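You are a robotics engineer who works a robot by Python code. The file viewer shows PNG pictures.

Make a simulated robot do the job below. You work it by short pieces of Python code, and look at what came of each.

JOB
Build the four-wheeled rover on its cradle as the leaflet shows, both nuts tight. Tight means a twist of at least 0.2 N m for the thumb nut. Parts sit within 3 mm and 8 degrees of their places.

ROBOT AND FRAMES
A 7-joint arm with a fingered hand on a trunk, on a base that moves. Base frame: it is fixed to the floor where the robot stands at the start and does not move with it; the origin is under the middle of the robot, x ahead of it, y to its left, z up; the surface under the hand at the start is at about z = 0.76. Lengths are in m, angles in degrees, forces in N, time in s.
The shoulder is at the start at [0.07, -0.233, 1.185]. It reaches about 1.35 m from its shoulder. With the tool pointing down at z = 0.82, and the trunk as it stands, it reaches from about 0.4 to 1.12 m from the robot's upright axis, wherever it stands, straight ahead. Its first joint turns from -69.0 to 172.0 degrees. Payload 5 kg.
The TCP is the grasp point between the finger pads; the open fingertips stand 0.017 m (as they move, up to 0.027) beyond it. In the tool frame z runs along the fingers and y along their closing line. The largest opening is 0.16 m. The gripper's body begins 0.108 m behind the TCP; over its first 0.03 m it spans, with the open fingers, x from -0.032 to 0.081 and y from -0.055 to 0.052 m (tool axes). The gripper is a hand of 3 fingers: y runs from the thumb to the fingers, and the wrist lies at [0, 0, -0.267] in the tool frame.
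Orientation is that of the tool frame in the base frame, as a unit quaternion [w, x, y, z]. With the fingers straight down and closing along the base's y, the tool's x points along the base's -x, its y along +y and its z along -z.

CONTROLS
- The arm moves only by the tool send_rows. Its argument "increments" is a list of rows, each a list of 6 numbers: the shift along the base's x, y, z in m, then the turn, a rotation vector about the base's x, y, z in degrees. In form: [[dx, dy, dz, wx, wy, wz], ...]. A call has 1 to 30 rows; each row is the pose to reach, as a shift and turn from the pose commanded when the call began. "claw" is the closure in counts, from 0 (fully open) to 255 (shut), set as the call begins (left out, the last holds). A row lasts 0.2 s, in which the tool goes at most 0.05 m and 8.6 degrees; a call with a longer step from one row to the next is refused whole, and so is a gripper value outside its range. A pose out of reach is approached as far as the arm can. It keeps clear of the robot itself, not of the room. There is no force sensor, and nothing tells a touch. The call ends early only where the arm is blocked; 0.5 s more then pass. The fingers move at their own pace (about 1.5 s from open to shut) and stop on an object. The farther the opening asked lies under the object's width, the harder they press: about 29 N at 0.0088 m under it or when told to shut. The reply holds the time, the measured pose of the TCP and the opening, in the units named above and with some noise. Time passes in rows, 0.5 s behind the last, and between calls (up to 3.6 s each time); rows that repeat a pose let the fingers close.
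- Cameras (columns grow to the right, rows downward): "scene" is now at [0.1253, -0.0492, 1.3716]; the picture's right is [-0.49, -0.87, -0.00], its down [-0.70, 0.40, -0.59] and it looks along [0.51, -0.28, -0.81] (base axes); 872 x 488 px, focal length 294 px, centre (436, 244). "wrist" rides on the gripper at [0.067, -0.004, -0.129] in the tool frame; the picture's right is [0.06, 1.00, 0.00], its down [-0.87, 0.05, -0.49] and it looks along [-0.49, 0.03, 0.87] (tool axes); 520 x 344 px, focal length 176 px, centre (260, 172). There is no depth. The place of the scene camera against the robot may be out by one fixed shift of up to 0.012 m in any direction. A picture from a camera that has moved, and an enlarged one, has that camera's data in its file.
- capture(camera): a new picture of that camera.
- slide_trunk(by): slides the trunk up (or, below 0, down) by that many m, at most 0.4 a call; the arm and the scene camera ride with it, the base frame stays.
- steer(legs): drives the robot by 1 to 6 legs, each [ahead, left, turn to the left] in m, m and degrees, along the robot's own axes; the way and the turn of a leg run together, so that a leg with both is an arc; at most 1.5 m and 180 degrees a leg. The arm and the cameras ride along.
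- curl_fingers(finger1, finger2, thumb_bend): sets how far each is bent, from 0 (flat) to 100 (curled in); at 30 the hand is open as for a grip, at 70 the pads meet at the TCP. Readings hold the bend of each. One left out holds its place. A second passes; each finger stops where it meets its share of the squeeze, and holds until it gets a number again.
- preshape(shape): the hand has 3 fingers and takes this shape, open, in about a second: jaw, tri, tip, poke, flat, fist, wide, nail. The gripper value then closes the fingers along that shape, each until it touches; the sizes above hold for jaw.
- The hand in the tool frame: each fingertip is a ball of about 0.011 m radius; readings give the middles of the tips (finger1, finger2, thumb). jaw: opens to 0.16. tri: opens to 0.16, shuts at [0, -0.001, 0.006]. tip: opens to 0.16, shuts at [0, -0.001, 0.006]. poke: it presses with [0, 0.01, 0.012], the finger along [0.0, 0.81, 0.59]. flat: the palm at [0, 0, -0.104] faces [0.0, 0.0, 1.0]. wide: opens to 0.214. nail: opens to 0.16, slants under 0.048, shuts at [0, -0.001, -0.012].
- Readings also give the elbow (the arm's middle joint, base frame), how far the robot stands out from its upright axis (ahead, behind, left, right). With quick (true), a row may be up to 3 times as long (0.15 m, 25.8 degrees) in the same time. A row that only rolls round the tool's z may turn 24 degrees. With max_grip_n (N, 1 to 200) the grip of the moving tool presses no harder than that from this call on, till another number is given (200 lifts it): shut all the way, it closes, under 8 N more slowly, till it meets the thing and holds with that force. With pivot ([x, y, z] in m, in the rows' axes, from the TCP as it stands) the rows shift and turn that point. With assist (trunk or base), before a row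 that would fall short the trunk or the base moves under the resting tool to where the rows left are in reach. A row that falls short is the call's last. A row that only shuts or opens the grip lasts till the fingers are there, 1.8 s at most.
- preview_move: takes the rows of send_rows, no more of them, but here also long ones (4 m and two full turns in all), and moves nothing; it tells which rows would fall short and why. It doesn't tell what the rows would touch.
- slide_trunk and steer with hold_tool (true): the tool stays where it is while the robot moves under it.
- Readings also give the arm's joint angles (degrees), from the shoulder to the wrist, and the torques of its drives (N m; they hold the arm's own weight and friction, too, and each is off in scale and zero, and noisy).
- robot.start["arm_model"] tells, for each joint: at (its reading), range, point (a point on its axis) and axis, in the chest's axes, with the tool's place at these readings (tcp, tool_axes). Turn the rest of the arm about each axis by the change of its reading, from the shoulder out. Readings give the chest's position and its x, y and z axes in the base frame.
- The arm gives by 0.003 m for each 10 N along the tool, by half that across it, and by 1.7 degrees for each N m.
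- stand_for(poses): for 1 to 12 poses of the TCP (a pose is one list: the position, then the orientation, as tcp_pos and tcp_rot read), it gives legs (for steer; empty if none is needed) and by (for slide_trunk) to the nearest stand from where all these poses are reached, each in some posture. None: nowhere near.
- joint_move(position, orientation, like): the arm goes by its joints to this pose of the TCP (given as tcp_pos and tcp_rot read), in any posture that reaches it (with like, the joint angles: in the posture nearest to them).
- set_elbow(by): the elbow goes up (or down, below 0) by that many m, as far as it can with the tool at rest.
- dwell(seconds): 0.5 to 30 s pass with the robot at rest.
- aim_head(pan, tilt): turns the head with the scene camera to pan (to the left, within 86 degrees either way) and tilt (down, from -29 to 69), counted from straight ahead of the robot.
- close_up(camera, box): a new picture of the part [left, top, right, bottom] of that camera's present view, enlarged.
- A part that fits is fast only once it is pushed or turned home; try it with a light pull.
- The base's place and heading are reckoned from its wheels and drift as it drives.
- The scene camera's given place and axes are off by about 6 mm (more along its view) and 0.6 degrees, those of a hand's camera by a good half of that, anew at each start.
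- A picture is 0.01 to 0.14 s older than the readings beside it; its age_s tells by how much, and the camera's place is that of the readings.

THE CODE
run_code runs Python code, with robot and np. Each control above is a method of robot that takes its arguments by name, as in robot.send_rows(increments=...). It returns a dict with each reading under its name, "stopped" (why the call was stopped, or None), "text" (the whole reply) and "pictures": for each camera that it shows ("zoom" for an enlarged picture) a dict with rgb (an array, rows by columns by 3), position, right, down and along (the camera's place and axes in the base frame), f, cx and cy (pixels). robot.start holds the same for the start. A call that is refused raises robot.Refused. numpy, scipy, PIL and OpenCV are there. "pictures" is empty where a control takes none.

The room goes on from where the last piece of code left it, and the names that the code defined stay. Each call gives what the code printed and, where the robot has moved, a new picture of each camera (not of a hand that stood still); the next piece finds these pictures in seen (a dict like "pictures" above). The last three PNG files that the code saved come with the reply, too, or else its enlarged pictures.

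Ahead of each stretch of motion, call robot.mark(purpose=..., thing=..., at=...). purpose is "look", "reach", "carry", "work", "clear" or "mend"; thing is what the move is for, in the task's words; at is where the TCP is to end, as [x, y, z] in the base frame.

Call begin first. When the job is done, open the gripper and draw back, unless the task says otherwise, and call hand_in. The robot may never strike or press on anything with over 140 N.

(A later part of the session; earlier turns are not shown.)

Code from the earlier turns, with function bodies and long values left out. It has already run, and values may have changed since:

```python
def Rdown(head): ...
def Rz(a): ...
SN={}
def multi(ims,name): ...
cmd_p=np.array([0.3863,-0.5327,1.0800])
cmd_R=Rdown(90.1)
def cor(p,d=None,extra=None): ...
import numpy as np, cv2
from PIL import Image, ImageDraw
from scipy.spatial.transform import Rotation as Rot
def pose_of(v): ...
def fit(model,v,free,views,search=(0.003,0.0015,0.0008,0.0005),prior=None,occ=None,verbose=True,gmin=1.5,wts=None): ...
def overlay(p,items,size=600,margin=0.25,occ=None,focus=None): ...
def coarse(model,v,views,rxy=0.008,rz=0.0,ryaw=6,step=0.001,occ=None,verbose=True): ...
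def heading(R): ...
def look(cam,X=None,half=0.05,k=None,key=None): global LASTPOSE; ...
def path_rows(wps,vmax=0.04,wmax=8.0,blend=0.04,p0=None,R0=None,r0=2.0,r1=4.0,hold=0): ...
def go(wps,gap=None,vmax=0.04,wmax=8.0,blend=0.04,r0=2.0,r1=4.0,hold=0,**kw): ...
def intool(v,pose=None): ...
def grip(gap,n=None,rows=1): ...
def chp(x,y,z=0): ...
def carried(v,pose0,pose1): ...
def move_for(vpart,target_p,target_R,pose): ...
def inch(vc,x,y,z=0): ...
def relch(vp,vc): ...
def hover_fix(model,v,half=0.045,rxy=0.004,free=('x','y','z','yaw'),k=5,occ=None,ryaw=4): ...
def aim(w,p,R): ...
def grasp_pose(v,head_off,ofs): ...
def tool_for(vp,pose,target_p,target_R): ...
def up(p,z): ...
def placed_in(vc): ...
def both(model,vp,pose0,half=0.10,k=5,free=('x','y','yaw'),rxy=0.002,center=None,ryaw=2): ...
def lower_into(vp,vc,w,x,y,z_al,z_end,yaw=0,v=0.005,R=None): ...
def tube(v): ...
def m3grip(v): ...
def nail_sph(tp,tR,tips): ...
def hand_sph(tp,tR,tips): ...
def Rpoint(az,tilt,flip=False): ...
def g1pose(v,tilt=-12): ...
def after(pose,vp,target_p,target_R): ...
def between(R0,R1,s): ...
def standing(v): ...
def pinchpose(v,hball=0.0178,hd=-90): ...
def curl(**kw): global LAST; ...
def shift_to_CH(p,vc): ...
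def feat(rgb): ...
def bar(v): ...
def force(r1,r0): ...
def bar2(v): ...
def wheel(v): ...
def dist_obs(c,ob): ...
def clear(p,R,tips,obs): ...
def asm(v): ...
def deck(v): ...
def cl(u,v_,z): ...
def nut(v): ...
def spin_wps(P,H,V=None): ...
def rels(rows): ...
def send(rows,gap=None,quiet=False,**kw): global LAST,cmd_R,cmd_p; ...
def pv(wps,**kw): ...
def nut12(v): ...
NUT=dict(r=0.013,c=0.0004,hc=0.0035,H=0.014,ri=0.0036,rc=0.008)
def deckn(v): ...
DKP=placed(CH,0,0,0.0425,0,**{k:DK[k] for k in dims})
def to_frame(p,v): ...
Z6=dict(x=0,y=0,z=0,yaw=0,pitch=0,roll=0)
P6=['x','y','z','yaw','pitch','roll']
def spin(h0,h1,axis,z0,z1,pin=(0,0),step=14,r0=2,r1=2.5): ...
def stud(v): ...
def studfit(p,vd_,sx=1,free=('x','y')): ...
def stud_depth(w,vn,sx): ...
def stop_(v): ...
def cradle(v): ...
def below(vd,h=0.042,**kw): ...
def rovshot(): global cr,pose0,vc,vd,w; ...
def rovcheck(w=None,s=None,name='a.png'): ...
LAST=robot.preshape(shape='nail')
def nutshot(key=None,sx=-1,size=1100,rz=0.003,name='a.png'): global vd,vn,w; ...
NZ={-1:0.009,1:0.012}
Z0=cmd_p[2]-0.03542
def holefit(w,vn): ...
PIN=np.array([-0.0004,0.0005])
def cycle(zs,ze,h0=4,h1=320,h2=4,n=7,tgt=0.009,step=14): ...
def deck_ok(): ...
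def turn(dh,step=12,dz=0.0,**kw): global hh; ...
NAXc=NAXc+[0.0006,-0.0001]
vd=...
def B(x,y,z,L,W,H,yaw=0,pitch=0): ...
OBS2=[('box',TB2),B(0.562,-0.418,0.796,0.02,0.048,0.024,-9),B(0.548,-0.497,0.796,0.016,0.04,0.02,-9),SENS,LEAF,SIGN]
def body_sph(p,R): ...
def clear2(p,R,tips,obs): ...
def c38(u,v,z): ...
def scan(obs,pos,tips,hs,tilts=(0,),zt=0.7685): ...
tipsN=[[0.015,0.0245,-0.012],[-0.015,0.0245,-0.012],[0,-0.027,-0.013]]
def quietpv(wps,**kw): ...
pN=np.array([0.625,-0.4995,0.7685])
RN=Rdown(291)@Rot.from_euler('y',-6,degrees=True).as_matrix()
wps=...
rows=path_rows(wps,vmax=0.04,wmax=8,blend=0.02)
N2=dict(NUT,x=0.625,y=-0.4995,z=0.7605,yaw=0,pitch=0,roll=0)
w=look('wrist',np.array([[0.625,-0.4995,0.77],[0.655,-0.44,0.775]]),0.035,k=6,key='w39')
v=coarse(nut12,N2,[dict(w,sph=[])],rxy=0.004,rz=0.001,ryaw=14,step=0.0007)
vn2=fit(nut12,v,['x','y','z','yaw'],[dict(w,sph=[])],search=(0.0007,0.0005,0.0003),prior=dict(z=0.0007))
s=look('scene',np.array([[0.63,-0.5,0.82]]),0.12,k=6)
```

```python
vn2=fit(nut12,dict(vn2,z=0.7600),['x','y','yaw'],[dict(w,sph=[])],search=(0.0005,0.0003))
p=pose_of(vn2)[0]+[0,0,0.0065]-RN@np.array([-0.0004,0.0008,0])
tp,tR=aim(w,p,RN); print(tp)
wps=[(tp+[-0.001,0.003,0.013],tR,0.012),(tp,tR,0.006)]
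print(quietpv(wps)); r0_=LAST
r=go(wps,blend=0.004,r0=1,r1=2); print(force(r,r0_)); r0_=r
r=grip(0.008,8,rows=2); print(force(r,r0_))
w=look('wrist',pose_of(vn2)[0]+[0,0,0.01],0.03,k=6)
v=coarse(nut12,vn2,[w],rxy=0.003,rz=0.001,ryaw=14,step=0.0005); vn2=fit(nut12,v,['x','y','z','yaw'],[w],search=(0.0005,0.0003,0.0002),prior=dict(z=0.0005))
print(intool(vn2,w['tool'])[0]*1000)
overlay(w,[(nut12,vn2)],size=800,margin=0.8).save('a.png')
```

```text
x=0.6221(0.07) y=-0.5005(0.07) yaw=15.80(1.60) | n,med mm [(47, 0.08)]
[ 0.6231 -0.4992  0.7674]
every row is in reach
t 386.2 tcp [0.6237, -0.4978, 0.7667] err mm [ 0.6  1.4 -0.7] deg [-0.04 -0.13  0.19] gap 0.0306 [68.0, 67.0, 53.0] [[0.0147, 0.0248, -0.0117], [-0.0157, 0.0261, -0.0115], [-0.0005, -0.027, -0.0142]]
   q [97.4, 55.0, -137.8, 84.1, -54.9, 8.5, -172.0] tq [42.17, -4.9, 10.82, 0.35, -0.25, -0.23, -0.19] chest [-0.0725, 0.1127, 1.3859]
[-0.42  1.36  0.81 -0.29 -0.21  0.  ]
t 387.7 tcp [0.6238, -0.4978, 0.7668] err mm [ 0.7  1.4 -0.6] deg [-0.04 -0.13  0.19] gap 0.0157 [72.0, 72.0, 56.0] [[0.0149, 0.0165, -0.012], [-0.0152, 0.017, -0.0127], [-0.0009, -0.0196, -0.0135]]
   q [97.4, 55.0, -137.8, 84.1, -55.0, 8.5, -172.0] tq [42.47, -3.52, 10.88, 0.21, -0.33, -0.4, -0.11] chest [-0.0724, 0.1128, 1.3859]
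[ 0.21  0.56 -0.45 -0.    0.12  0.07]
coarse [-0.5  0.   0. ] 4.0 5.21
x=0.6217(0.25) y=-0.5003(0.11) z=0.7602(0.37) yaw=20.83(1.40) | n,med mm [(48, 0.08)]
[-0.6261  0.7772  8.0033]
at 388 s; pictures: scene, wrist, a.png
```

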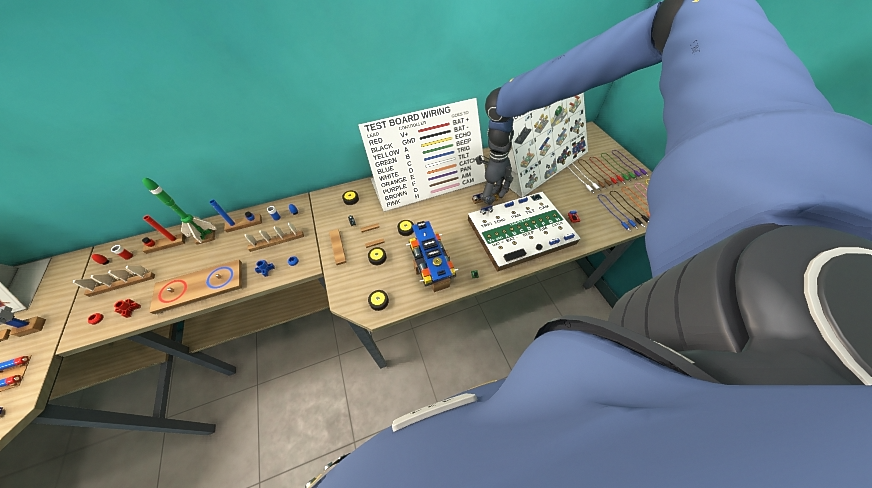

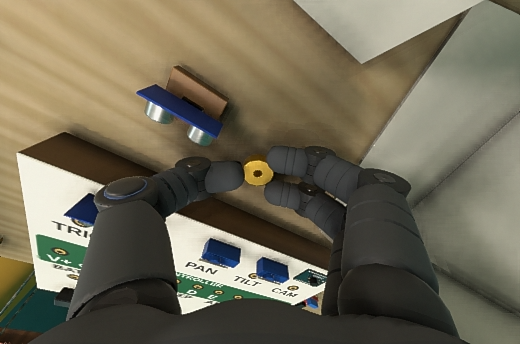

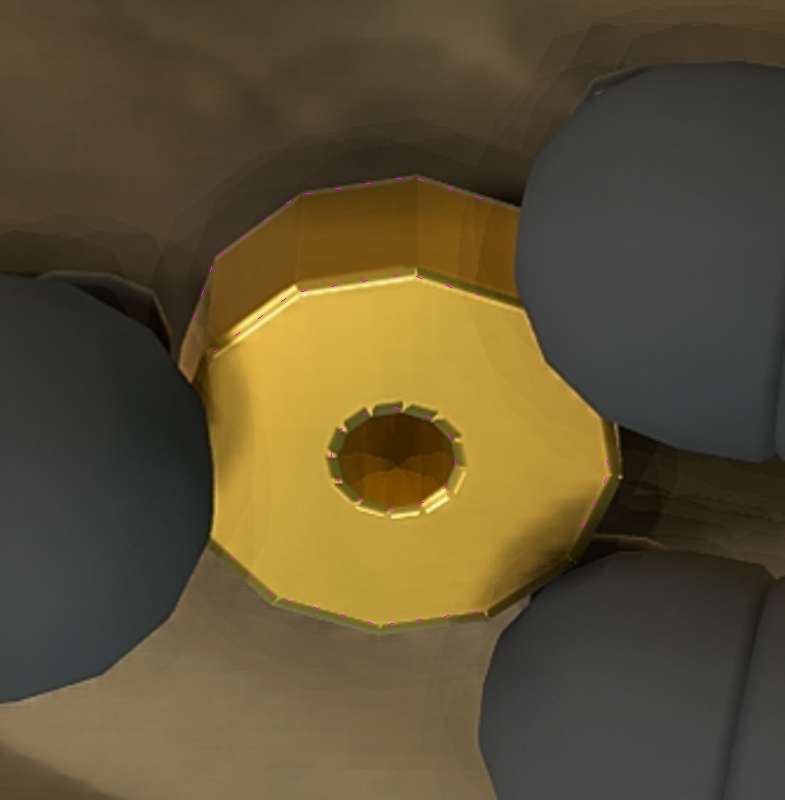

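```python
pose0=w['tool']; vn=dict(vn2)
robot.mark(purpose='carry',thing='second thumb nut',at=[float(x) for x in chp(0.054,0,0.06)])
tp,tR=move_for(vn,inch(DKP,0.054,0,0.0245),Rz(vn['yaw']+18),pose0); print(tp,heading(tR))
p0=cmd_p.copy()
wps=[(p0+[0,0.001,0.008],cmd_R,0.005),(p0+[-0.004,0.02,0.035],cmd_R,0.010),(p0+[-0.02,0.04,0.09],cmd_R,0.02),(np.array([0.56,-0.24,0.897]),tR),(tp,tR)]
rows=path_rows(wps,vmax=0.03,wmax=6,blend=0.015,r0=1,r1=5)
print(np.min([clear2(p,R,LAST['fingertips'],OBS2) for p,R in rows],0),len(rows),quietpv(wps))
r=send(rows)
def nut_in_hand(name='a.png',sx=1):
    global w,vn,vd,pose0
    w=look('wrist',np.array([chp(-0.02,0,0.05),chp(0.08,0,0.05)]),0.05,k=6)
    v=coarse(nut12,carried(vn,pose0,w['tool']),[w],rxy=0.002,rz=0.001,ryaw=8,step=0.0005); pose0=w['tool']
    vn=fit(nut12,v,['x','y','z','yaw'],[w],search=(0.0005,0.0003,0.0002),prior=dict(z=0.0005))
    v6=fit(nut12,vn,P6,[w],search=(0.0005,0.0003,0.0002),prior=dict(z=0.0005))
    vd=coarse(deck,dict(DKP,yaw=-10),[w],rxy=0.0035,rz=0.0035,ryaw=0,step=0.0007,occ=[(nut12,vn)],verbose=False)
    vd=fit(deck,vd,P6,[w],search=(0.001,0.0007,0.0005),occ=[(nut12,vn)],prior=dict(roll=0.5,pitch=0.5))
    print('nut in tool',(intool(vn,w['tool'])[0]*1000).round(2),'in deck',*relch(vn,vd),'tcp in deck',(pose_of(vd)[1].T@(w['tool'][0]-pose_of(vd)[0])*1000).round(2))
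    overlay(w,[(nut12,vn),(deckn,vd)],size=1100,margin=0.05).save(name)
nut_in_hand()
```

```text
[ 0.5399 -0.1566  0.8857] -50.8198168255435
[18 18 39  6  9 48] 22 every row is in reach
t 392.5 tcp [0.5393, -0.1559, 0.8843] err mm [-0.6  0.7 -1.4] deg [ 0.2  -0.03  0.01] gap 0.0144 [72.0, 72.0, 57.0] [[0.0149, 0.0165, -0.012], [-0.015, 0.0169, -0.0118], [0.0003, -0.0208, -0.0123]]
   q [99.9, 43.7, -122.5, 116.8, -69.1, -1.9, -148.8] tq [43.77, -3.43, 13.37, 3.8, -0.3, -0.18, -0.14] chest [-0.0725, 0.1134, 1.3839]
coarse [0.5 0.5 0. ] 0.0 5.75
x=0.5399(0.25) y=-0.1578(0.19) z=0.8773(0.43) yaw=38.20(1.53) | n,med mm [(44, 0.04)]
x=0.5397(0.34) y=-0.1580(0.23) z=0.8771(0.43) yaw=37.83(1.50) pitch=0.17(0.57) roll=-0.61(0.89) | n,med mm [(47, 0.07)]
x=0.4863(0.04) y=-0.1500(0.09) z=0.8542(0.17) yaw=-10.12(0.05) pitch=-0.28(0.12) roll=0.03(0.33) | n,med mm [(209, 0.07)]
nut in tool [-0.02  0.84  8.31] in deck [54.24  1.7  22.84] [48.32 -0.05  0.33] tcp in deck [54.24  2.93 31.1 ]
at 393 s; pictures: scene, wrist, a.png
```

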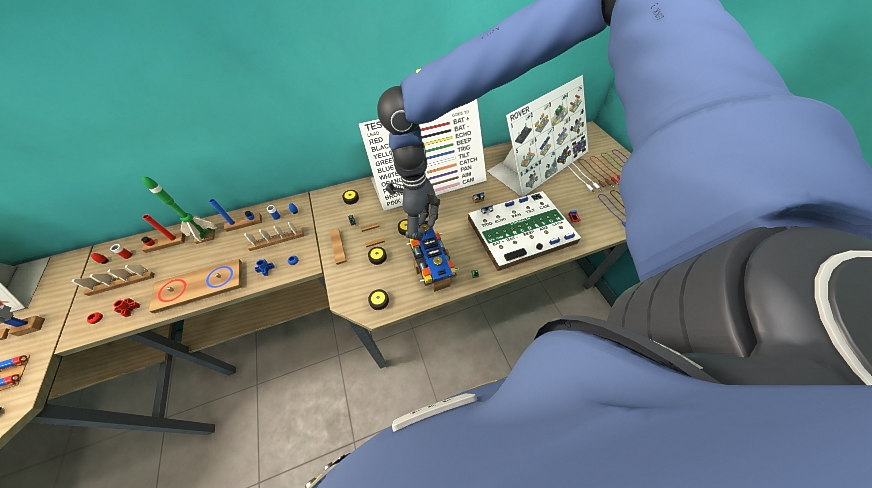

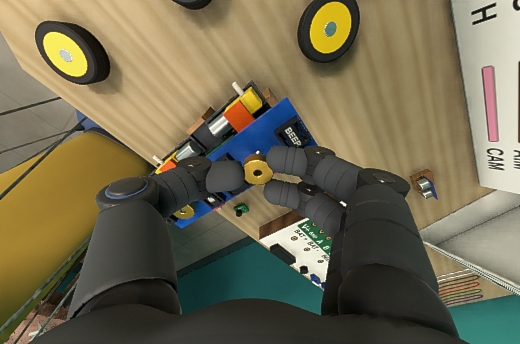

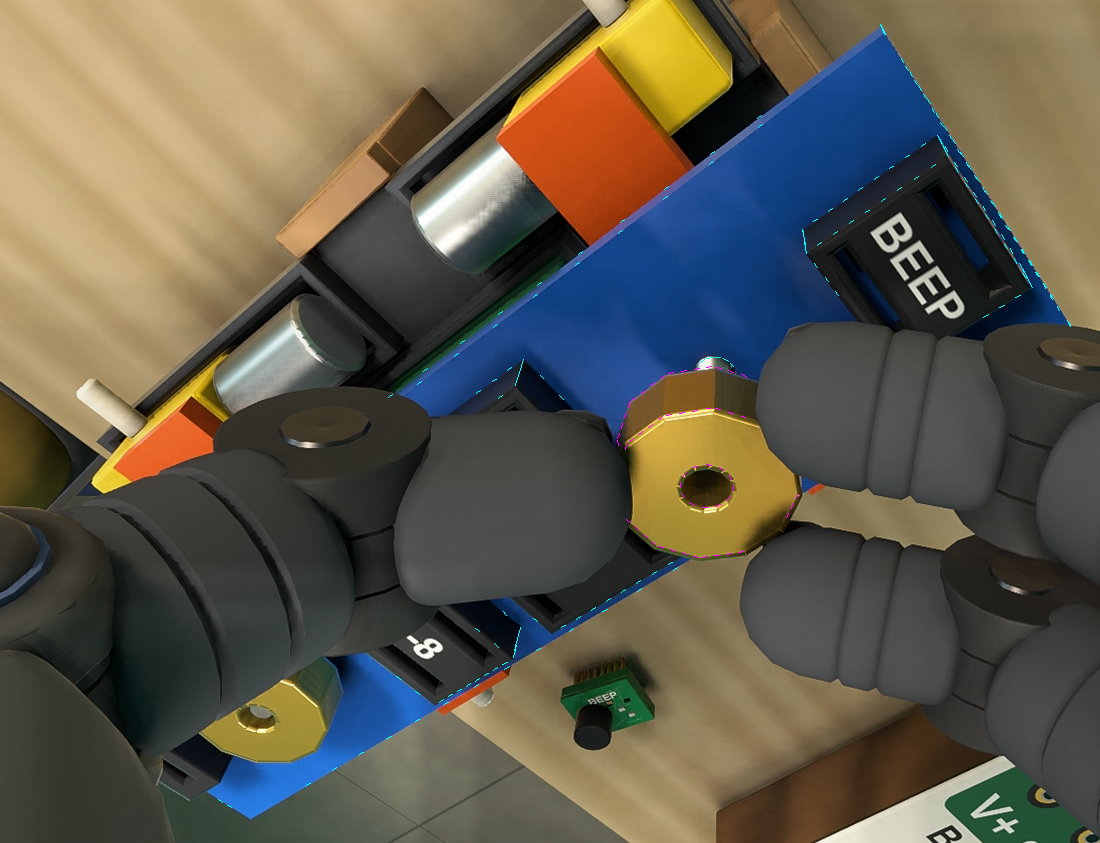

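```python
w37=cor(SN['w37']); v37=fit(deck,dict(DKP,x=0.4854,y=-0.1505,z=0.8534,yaw=-10.6,pitch=-0.29),P6,[w37],search=(0.0007,0.0005),verbose=False)
q=to_frame(w37,v37); v=coarse(stud,dict(Z6,x=0.054,st=0.0167),[q],rxy=0.0012,ryaw=0,step=0.0002); v=fit(stud,v,['x','y'],[q],search=(0.0004,0.0003))
q2=to_frame(w,vd)
multi([overlay(q,[(stud,v)],size=400,margin=0.6),overlay(dict(q2,sph=[]),[(stud,v)],size=400,margin=0.6)],'a.png'); FS=v
```

```text
coarse [0.  0.8 0. ] 0 5.34
x=0.0539(0.09) y=0.0007(0.07) | n,med mm [(34, 0.03)]
at 393 s; pictures: a.png
```

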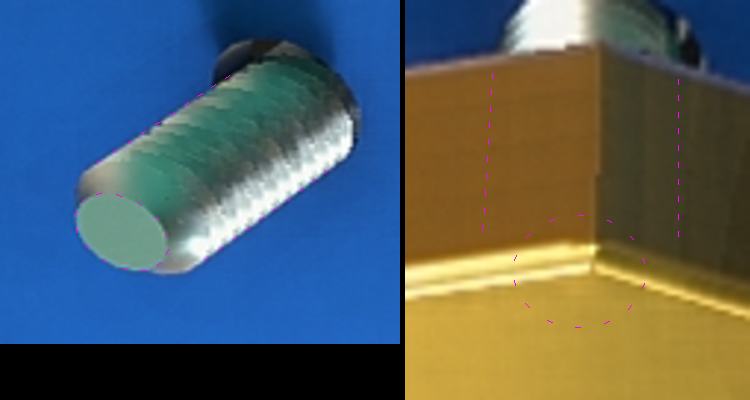

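```python
d=Rz(-10.1)@np.array([-0.00015,-0.0011,0]); r0_=LAST; p0=cmd_p.copy()
r=go([(p0+d+[0,0,-0.003],cmd_R,0.003),(p0+d+[0,0,-0.0142],cmd_R,0.003)],blend=0.001,r0=1,r1=2)
print(force(r,r0_))
nut_in_hand()
stud_depth(w,vn,1).save('b.png')
```

```text
t 394.2 tcp [0.5387, -0.1577, 0.8709] err mm [-0.9  0.  -0.6] deg [ 0.2  -0.03  0.01] gap 0.0144 [72.0, 72.0, 57.0] [[0.0151, 0.0158, -0.012], [-0.015, 0.0169, -0.0118], [-0.0001, -0.0195, -0.0137]]
   q [98.7, 43.5, -122.8, 116.1, -68.4, -2.8, -149.3] tq [43.88, -3.65, 13.97, 4.84, 0.39, 0.2, -0.14] chest [-0.0725, 0.1132, 1.3839]
[ 0.86 -2.04 -0.27 -0.09  0.06  0.  ]
coarse [0.5 0.5 0.5] 2.0 5.68
x=0.5380(0.32) y=-0.1591(0.20) z=0.8611(0.53) yaw=41.25(1.40) | n,med mm [(38, 0.04)]
x=0.5379(0.34) y=-0.1592(0.22) z=0.8608(0.43) yaw=41.14(1.38) pitch=-0.30(0.62) roll=0.22(0.94) | n,med mm [(41, 0.04)]
x=0.4852(0.05) y=-0.1504(0.09) z=0.8535(0.17) yaw=-9.61(0.07) pitch=-0.20(0.19) roll=-0.04(0.35) | n,med mm [(190, 0.07)]
nut in tool [-0.07  0.82  9.05] in deck [53.6   0.19  7.38] [50.87 -0.12  0.49] tcp in deck [53.72  1.47 16.38]
at 394 s; pictures: scene, wrist, a.png, b.png
```

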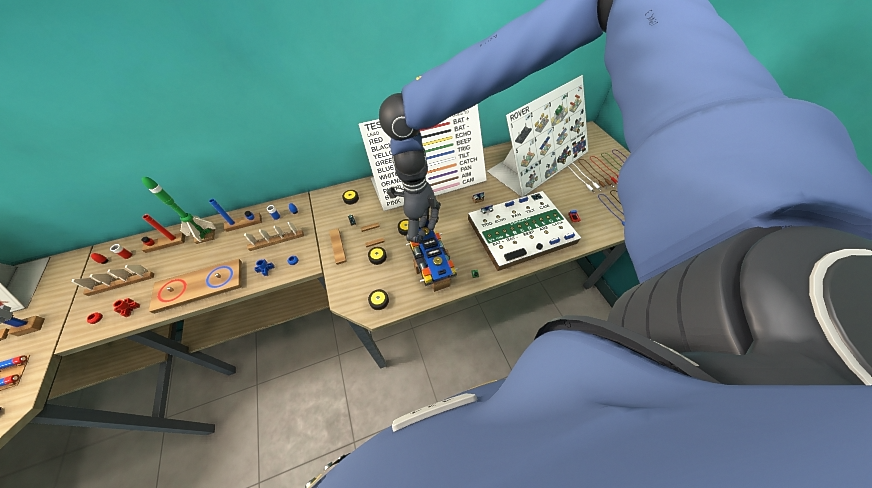

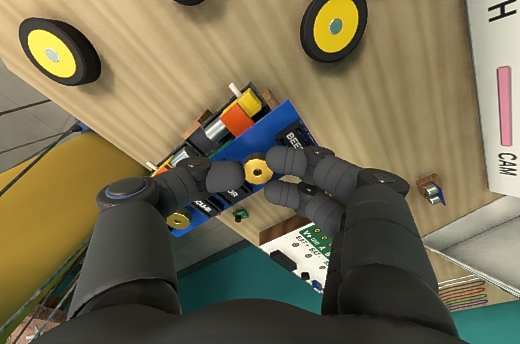

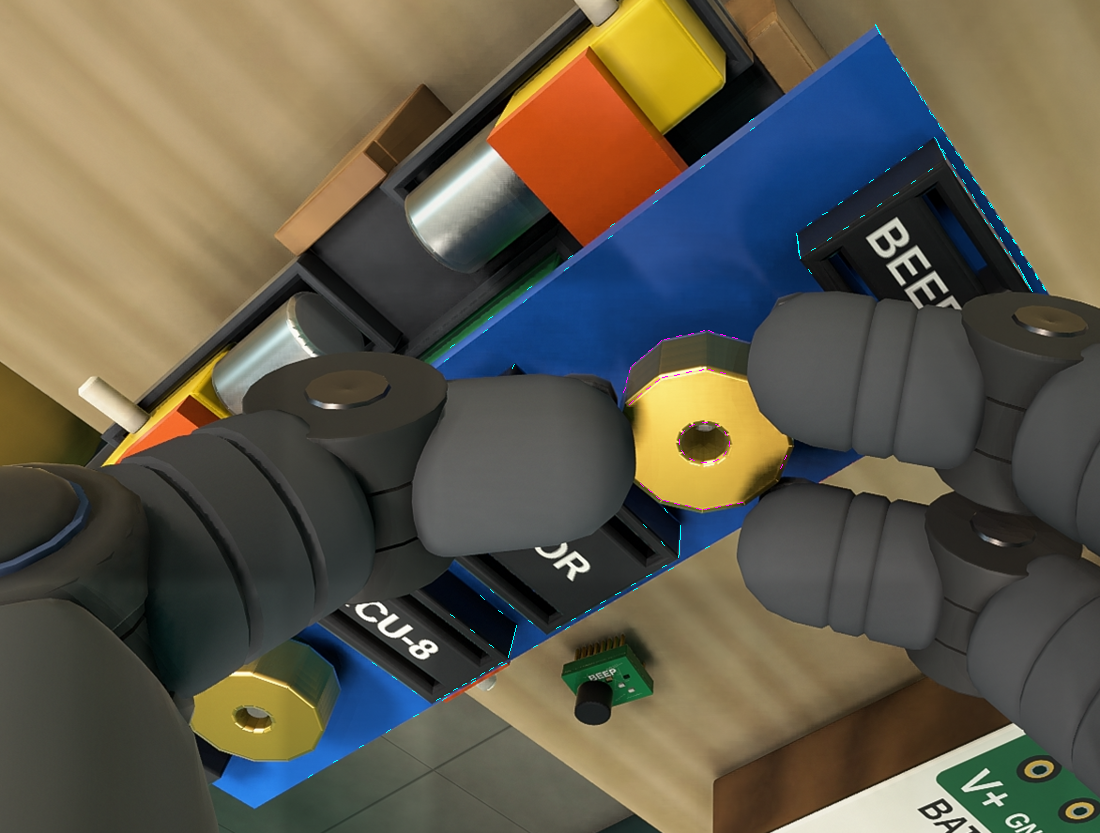

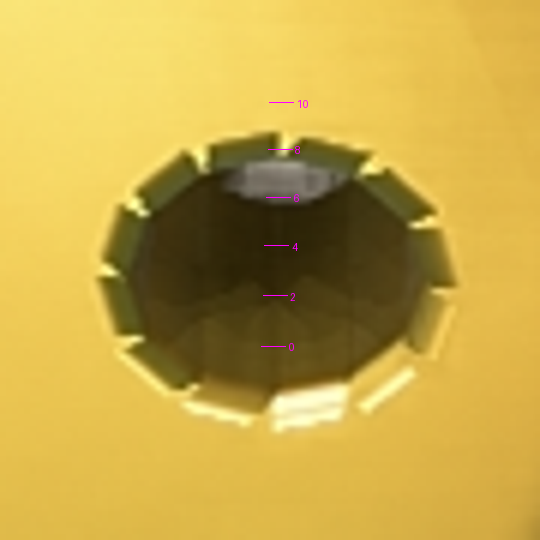

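```python
NAX1=NAXc.copy(); Z01=Z0
NAXc=(cmd_p+cmd_R@np.array([0.0006,0.0008,0.0076]))[:2]+[0.0001,-0.0003]; print(NAXc)
robot.mark(purpose='work',thing='second thumb nut',at=[float(x) for x in cmd_p])
tR=Rdown(310); tp=np.r_[NAXc,cmd_p[2]-0.0005]-tR@np.r_[PIN,0]
rows=[(cmd_p.copy(),cmd_R.copy())]*2+path_rows([(tp,tR)],vmax=0.003,wmax=3,r0=1,r1=1)
r=send(rows,0.027)
NZ[1]=0.0088; DKP['yaw']=-9.7
nutshot(sx=1,rz=0.001)
```

```text
[ 0.54   -0.1588]
t 396.7 tcp [0.5405, -0.1563, 0.8711] err mm [0.5 1.8 0.1] deg [0.14 0.29 0.24] gap 0.0267 [69.0, 68.0, 54.0] [[0.0151, 0.0243, -0.0124], [-0.0152, 0.0242, -0.0116], [0.0004, -0.0249, -0.0127]]
   q [98.4, 47.4, -122.3, 118.9, -64.5, -7.2, -152.0] tq [41.68, -2.09, 13.34, 4.54, 0.19, -0.21, -0.17] chest [-0.0729, 0.113, 1.3839]
x=0.4860(0.04) y=-0.1494(0.07) z=0.8526(0.13) yaw=-9.29(0.07) pitch=-0.40(0.17) roll=-0.03(0.33) | n,med mm [(197, 0.08)]
x=0.5386(0.15) y=-0.1582(0.13) z=0.8595(0.34) yaw=41.45(1.04) | n,med mm [(64, 0.05)]
nut in tool [-1.12  0.04  9.7 ] in deck [53.4  -0.21  6.49] [50.73  0.23  0.32] tcp in deck [54.22  0.69 16.18]
at 397 s; pictures: scene, wrist, a.png
```

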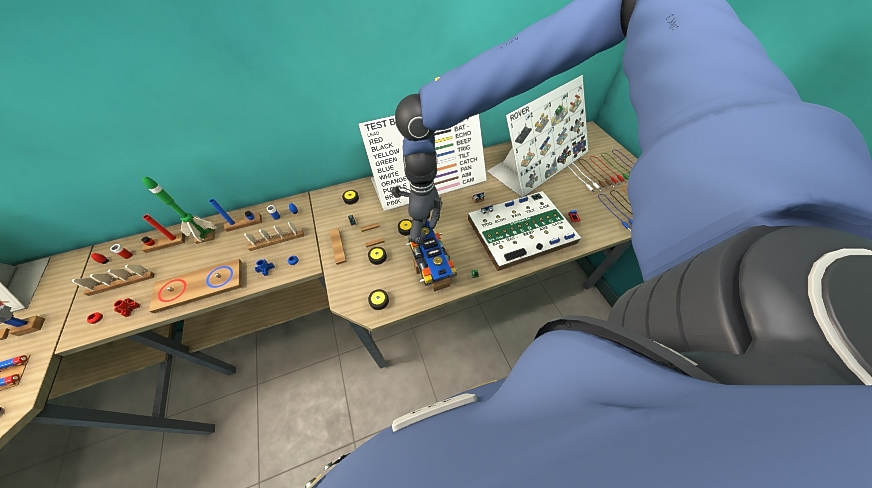

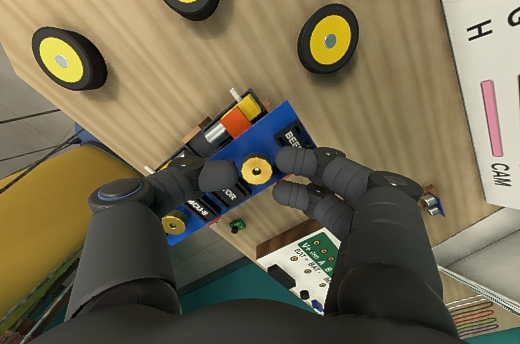

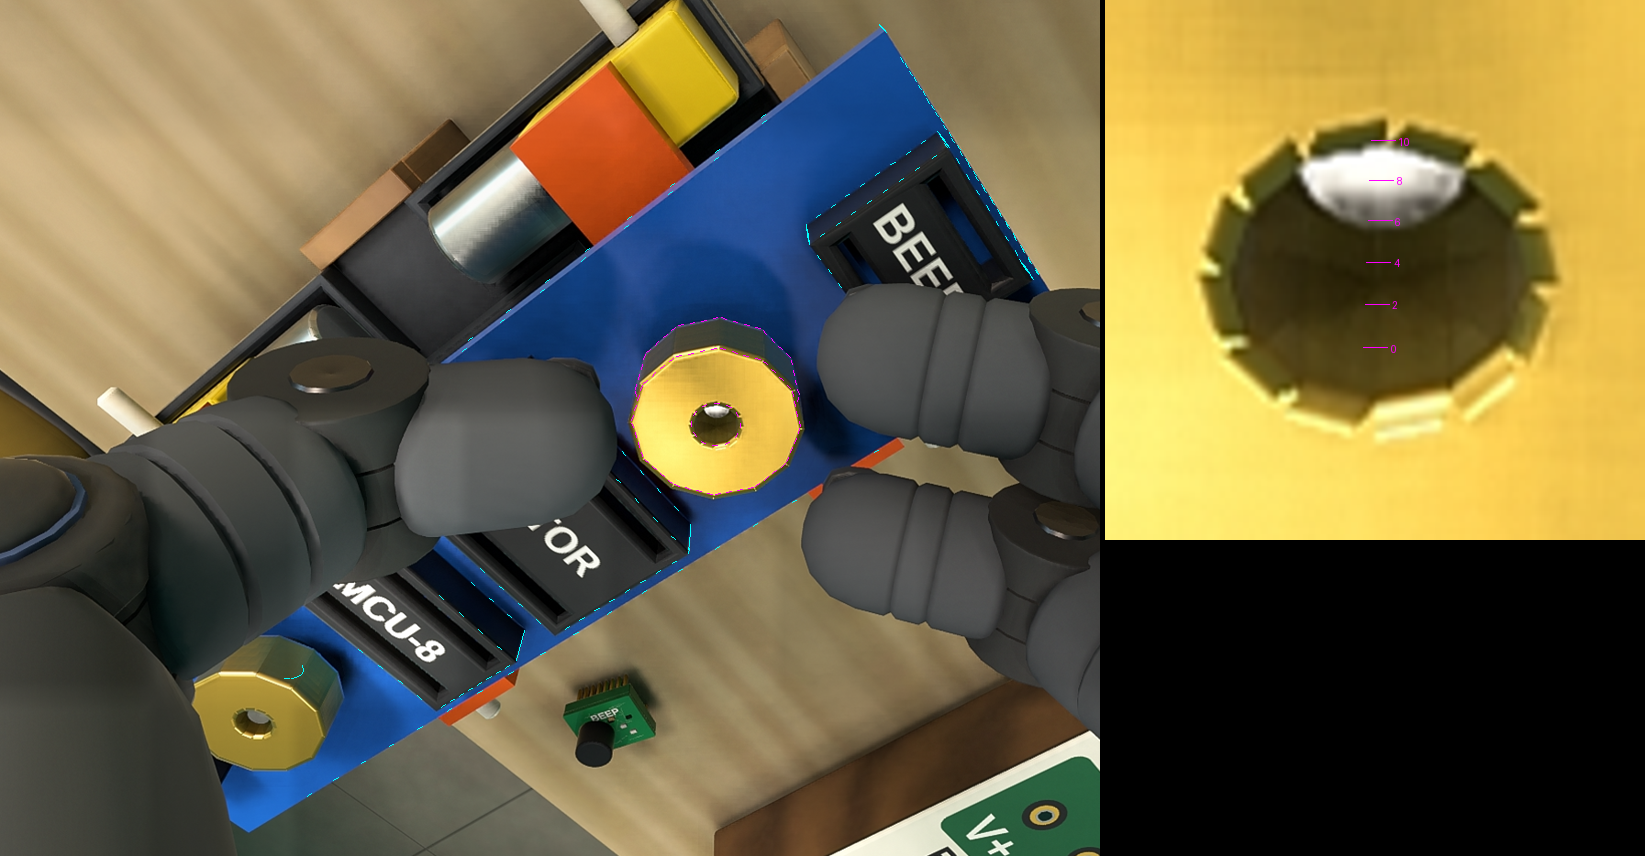

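```python
NAXc=NAXc+(cmd_R@np.array([0.0004,-0.00045,0]))[:2]; Z0=0.8548
def deck_ok(): return abs(vd['yaw']+9.6)<1.3 and abs(vd['pitch'])<0.9 and abs(vd['z']-0.8536)<0.0025
ims=[stud_depth(w,vn,1)]
first=spin(310,-8,NAXc,Z0+0.0153,Z0+0.0145,PIN,step=14)
p0=np.r_[NAXc,Z0+0.0153]-cmd_R@np.r_[PIN,0]; r1_=LAST
r=send([(p0,cmd_R.copy())]*3+first,0.009,quick=True,max_grip_n=7); print(force(r,r1_))
NZ[1]-=0.0009; nutshot(sx=1,rz=0.001); ims.append(stud_depth(w,vn,1))
tz=(pose_of(vd)[1].T@(w['tool'][0]-pose_of(vd)[0]))[2]
if deck_ok() and tz>0.0143:
    cycle(0.0149,0.0141,h0=-8,h1=312,h2=-8); NZ[1]-=0.0009
    nutshot(sx=1,rz=0.001); ims.append(stud_depth(w,vn,1))
print(deck_ok()); multi(ims,'b.png')
```

```text
t 402.5 tcp [0.5393, -0.1586, 0.8705] err mm [-0.3 -0.9  1.2] deg [ 0.11  0.4  -0.19] gap 0.0147 [72.0, 72.0, 56.0] [[0.0149, 0.0159, -0.0133], [-0.0146, 0.017, -0.0115], [0.001, -0.0197, -0.0143]]
   q [87.2, 50.7, -106.9, 118.1, -74.1, -10.4, 164.3] tq [39.31, 0.98, 13.84, 5.01, 0.58, -0.48, -0.18] chest [-0.0731, 0.1131, 1.3849]
[-0.02  0.01  1.66 -0.24  0.34 -0.  ]
x=0.4858(0.05) y=-0.1501(0.04) z=0.8546(0.13) yaw=-10.23(0.02) pitch=0.05(0.07) roll=-0.19(0.23) | n,med mm [(259, 0.06)]
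x=0.5387(0.08) y=-0.1600(0.23) z=0.8606(0.42) yaw=36.81(1.21) | n,med mm [(48, 0.05)]
nut in tool [-1.67  0.22  9.89] in deck [53.86 -0.31  6.04] [47.04 -0.18  0.09] tcp in deck [53.64  1.34 15.94]
t 414.4 tcp [0.5395, -0.1579, 0.8697] err mm [-0.1 -0.2  0.8] deg [ 0.33  0.14 -0.19] gap 0.014 [72.0, 72.0, 56.0] [[0.0152, 0.0153, -0.0122], [-0.0139, 0.0169, -0.0121], [0.0001, -0.0212, -0.0125]]
   q [89.6, 50.7, -109.1, 118.7, -72.9, -9.4, 164.7] tq [39.88, 0.9, 13.64, 4.49, -0.17, -0.71, -0.19] chest [-0.0734, 0.1141, 1.3771]
back tq [41.4, -3.0, 13.27, 5.02, 0.16, -0.26, -0.16] force [-0.51  2.22  0.47 -0.25  0.18 -0.02]
x=0.4847(0.05) y=-0.1501(0.04) z=0.8532(0.13) yaw=-9.11(0.02) pitch=-0.16(0.07) roll=-0.26(0.24) | n,med mm [(257, 0.06)]
x=0.5378(0.07) y=-0.1591(0.21) z=0.8584(0.39) yaw=25.40(1.18) | n,med mm [(51, 0.04)]
nut in tool [-1.51  0.11 10.68] in deck [53.89 -0.51  5.04] [34.51 -0.01  0.3 ] tcp in deck [53.83  0.91 15.74]
True
at 414 s; pictures: scene, wrist, a.png, b.png
```

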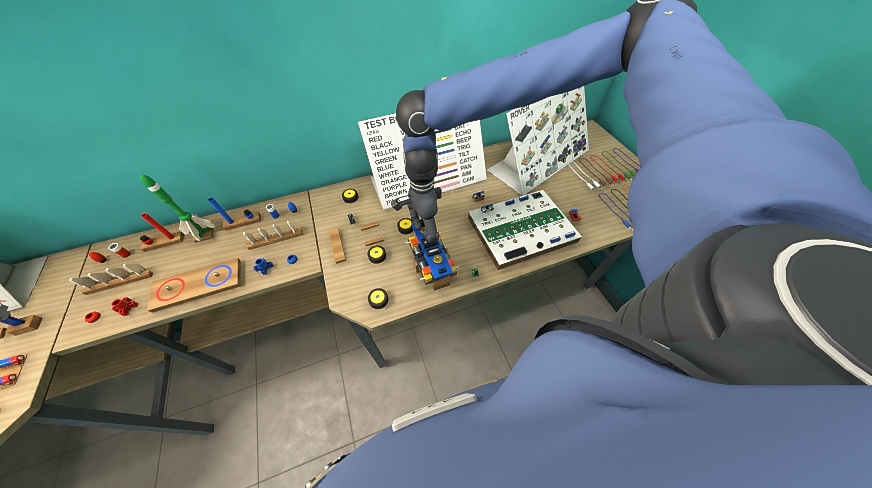

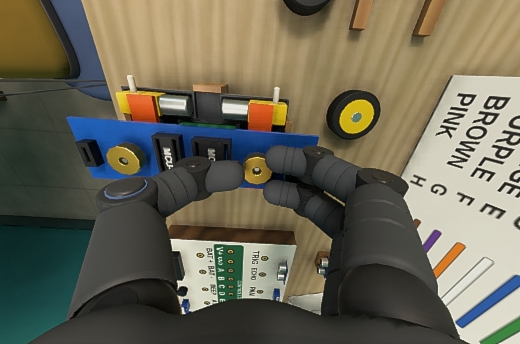

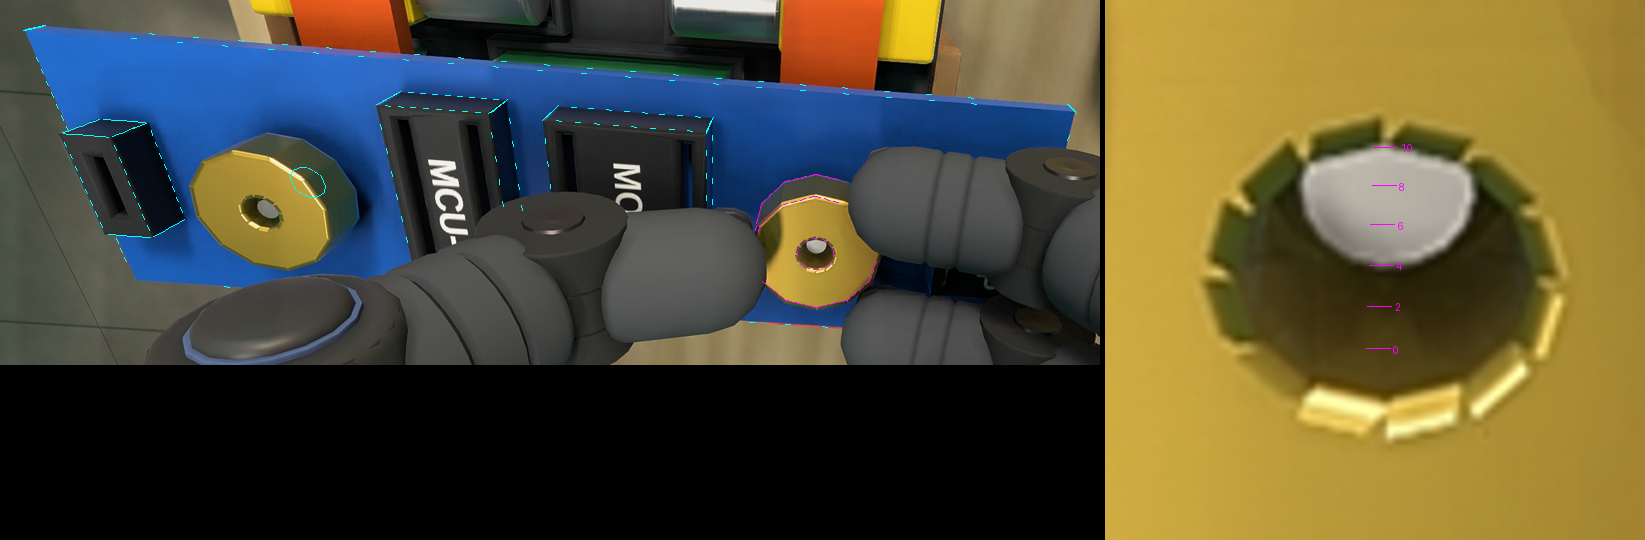

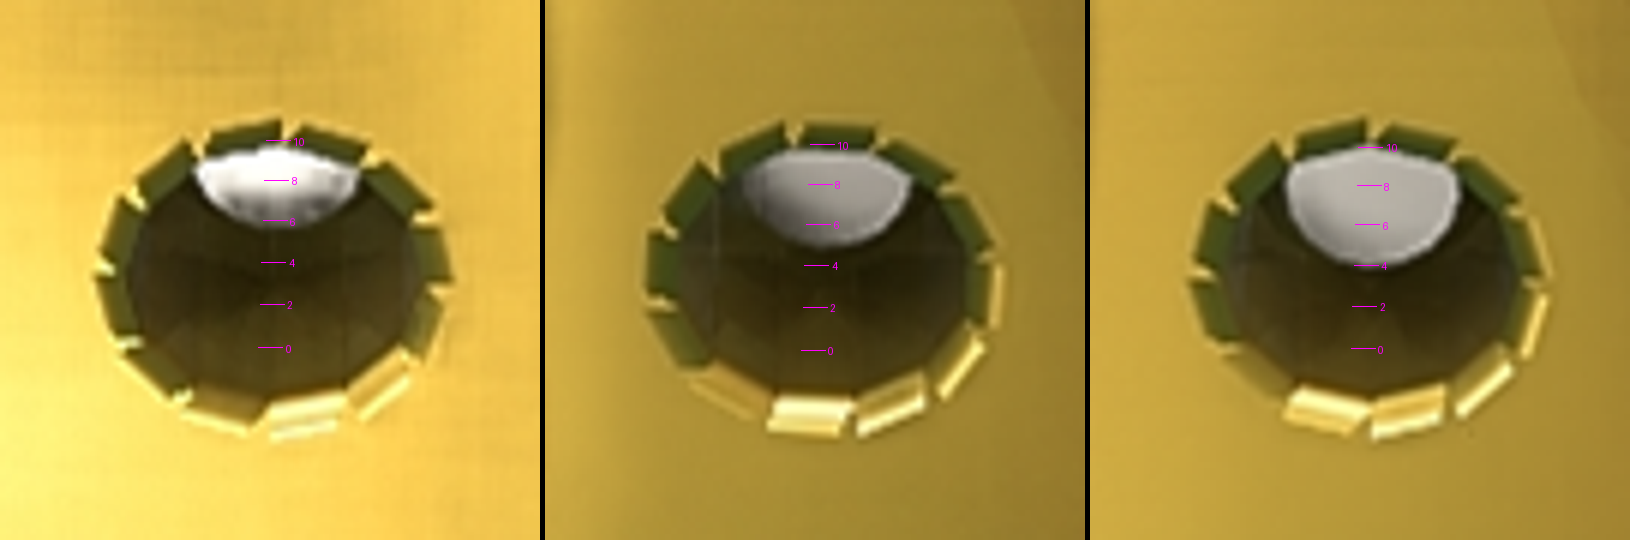

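```python
ims=[]
for zs,ze in ((0.0143,0.0135),(0.0140,0.0132)):
    cycle(zs,ze,h0=-8,h1=312,h2=-8); NZ[1]-=0.0009
    nutshot(sx=1,rz=0.001); ims.append(stud_depth(w,vn,1))
    tz=(pose_of(vd)[1].T@(w['tool'][0]-pose_of(vd)[0]))[2]
    if not deck_ok() or tz<0.0142 or LAST['joint torques'][6]>-0.07: print('STOP'); break
multi(ims,'b.png')
```

```text
t 426.8 tcp [0.5405, -0.1583, 0.8691] err mm [ 0.9 -0.6  0.8] deg [-0.08  0.09 -0.03] gap 0.0136 [72.0, 72.0, 57.0] [[0.0145, 0.0158, -0.0123], [-0.0146, 0.0171, -0.0106], [0.0009, -0.0201, -0.0128]]
   q [87.6, 50.9, -106.4, 118.6, -74.9, -10.1, 164.7] tq [39.5, 2.53, 12.76, 4.49, -0.24, -0.5, -0.09] chest [-0.0732, 0.1141, 1.376]
back tq [42.13, -3.89, 12.9, 4.01, 0.21, -0.32, -0.02] force [ 1.23  2.78  0.6  -0.47  0.36 -0.05]
x=0.4859(0.05) y=-0.1503(0.04) z=0.8553(0.13) yaw=-9.16(0.02) pitch=-0.01(0.07) roll=-0.47(0.24) | n,med mm [(256, 0.06)]
x=0.5390(0.08) y=-0.1596(0.22) z=0.8595(0.41) yaw=36.88(1.17) | n,med mm [(49, 0.04)]
nut in tool [-1.82 -0.12 10.66] in deck [53.88 -0.73  4.24] [46.04 -0.33  0.33] tcp in deck [54.    1.03 14.91]
t 438.9 tcp [0.5404, -0.1582, 0.8686] err mm [ 0.8 -0.5  0.6] deg [0.1  0.24 0.13] gap 0.0139 [72.0, 72.0, 57.0] [[0.016, 0.0161, -0.0117], [-0.0152, 0.0174, -0.012], [-0.0001, -0.0201, -0.0129]]
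   q [86.3, 51.2, -104.4, 118.5, -76.0, -10.3, 164.1] tq [40.91, 2.75, 13.59, 4.86, -0.07, -0.49, -0.13] chest [-0.0736, 0.1131, 1.375]
back tq [41.99, -3.21, 13.04, 4.47, 0.01, -0.4, -0.18] force [ 0.78  1.95 -0.82 -0.52  0.28  0.07]
x=0.4849(0.11) y=-0.1497(0.07) z=0.8537(0.20) yaw=-9.09(0.04) pitch=-0.11(0.10) roll=-0.11(0.21) | n,med mm [(210, 0.1)]
x=0.5384(0.07) y=-0.1583(0.21) z=0.8576(0.39) yaw=50.46(1.17) | n,med mm [(51, 0.04)]
nut in tool [-1.62  0.16 11.04] in deck [54.25 -0.12  3.81] [59.55 -0.04  0.15] tcp in deck [54.12  1.49 14.85]
at 439 s; pictures: scene, wrist, a.png, b.png
```

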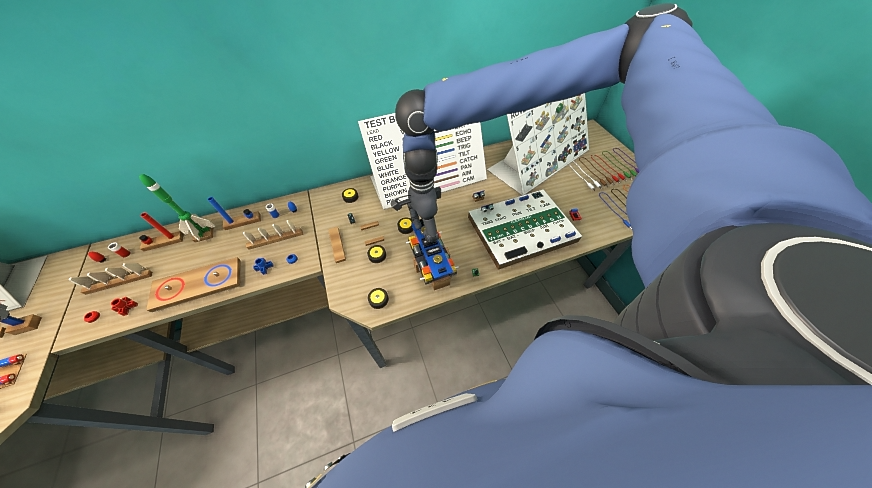

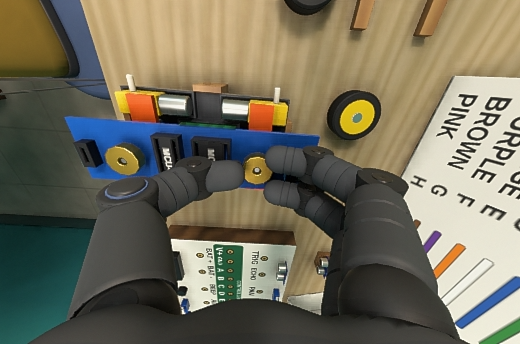

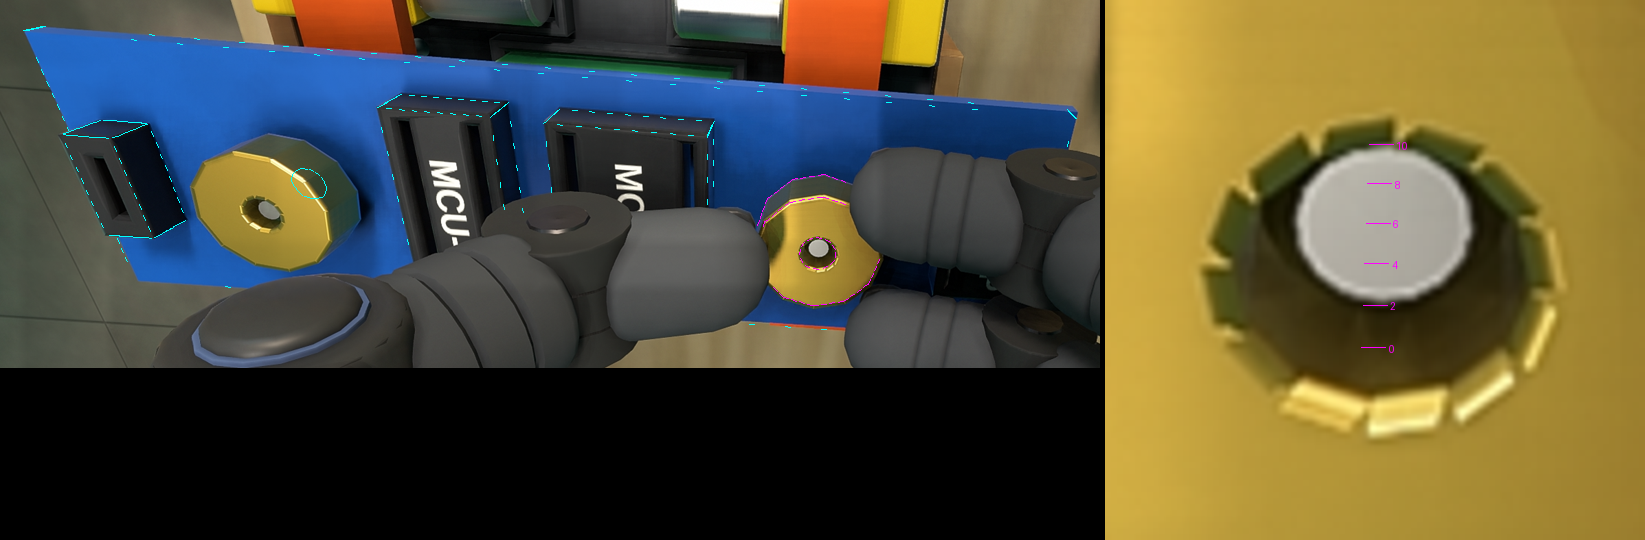

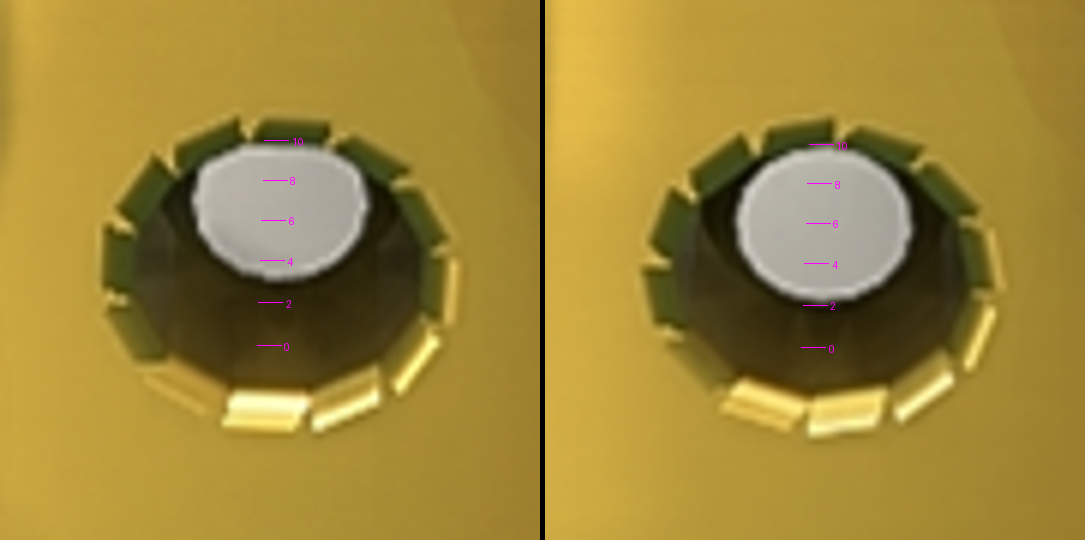

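```python
NAXc=NAXc+[0.0002,0.0002]
cycle(0.0136,0.0132,h0=-8,h1=312,h2=160,n=12,tgt=0.007); hh=160
t7=LAST['joint torques'][6]; hist=[]
def yawshot():
    nutshot(sx=1,rz=0.001); hist.append((hh,LAST['joint torques'][6],round((vn['yaw']-vd['yaw'])%30,1),round(vd['yaw'],2)))
NZ[1]=0.0048; yawshot()
while t7<-0.02 and hh>30 and deck_ok():
    t7=turn(26,step=10); yawshot()
print(hist)
```

```text
t 448.7 tcp [0.5404, -0.1587, 0.8682] err mm [-0.2 -0.2  0.2] deg [ 0.19  0.13 -0.2 ] gap 0.0131 [73.0, 72.0, 57.0] [[0.0151, 0.015, -0.0126], [-0.0149, 0.0174, -0.0113], [-0.0001, -0.0203, -0.0126]]
   q [93.4, 49.6, -114.7, 118.8, -69.5, -8.5, -2.7] tq [39.46, -4.11, 14.85, 5.99, 2.34, 0.33, -0.29] chest [-0.0737, 0.1136, 1.3779]
back tq [42.56, -3.67, 12.53, 4.62, 0.08, -0.22, -0.16] force [-0.59 -5.79  2.82 -0.28  0.02 -0.11]
x=0.4875(0.05) y=-0.1486(0.04) z=0.8531(0.11) yaw=-9.41(0.03) pitch=-0.23(0.07) roll=0.05(0.19) | n,med mm [(260, 0.06)]
x=0.5405(0.12) y=-0.1574(0.24) z=0.8585(0.47) yaw=53.84(1.32) | n,med mm [(49, 0.06)]
nut in tool [-1.38  0.25  9.34] in deck [53.73  0.    5.13] [63.25  0.15  0.18] tcp in deck [53.77 -1.42 14.47]
heading 134 tq [41.47, -4.31, 15.87, 3.74, 2.5, -0.6, 0.08] gap 0.013 err [ 0.21  0.09 -0.06] [-0.9 -1.3  0.6]
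x=0.4876(0.03) y=-0.1500(0.05) z=0.8535(0.09) yaw=-8.96(0.03) pitch=0.12(0.06) roll=-0.20(0.17) | n,med mm [(297, 0.04)]
x=0.5406(0.22) y=-0.1585(0.17) z=0.8597(0.45) yaw=63.50(1.31) | n,med mm [(40, 0.03)]
nut in tool [-1.59  0.19  8.14] in deck [53.76 -0.22  6.24] [72.45 -0.23 -0.05] tcp in deck [52.95 -1.66 14.37]
[(160, -0.29, 3.3, -9.41), (134, 0.08, 12.5, -8.96)]
at 450 s; pictures: scene, wrist, a.png
```

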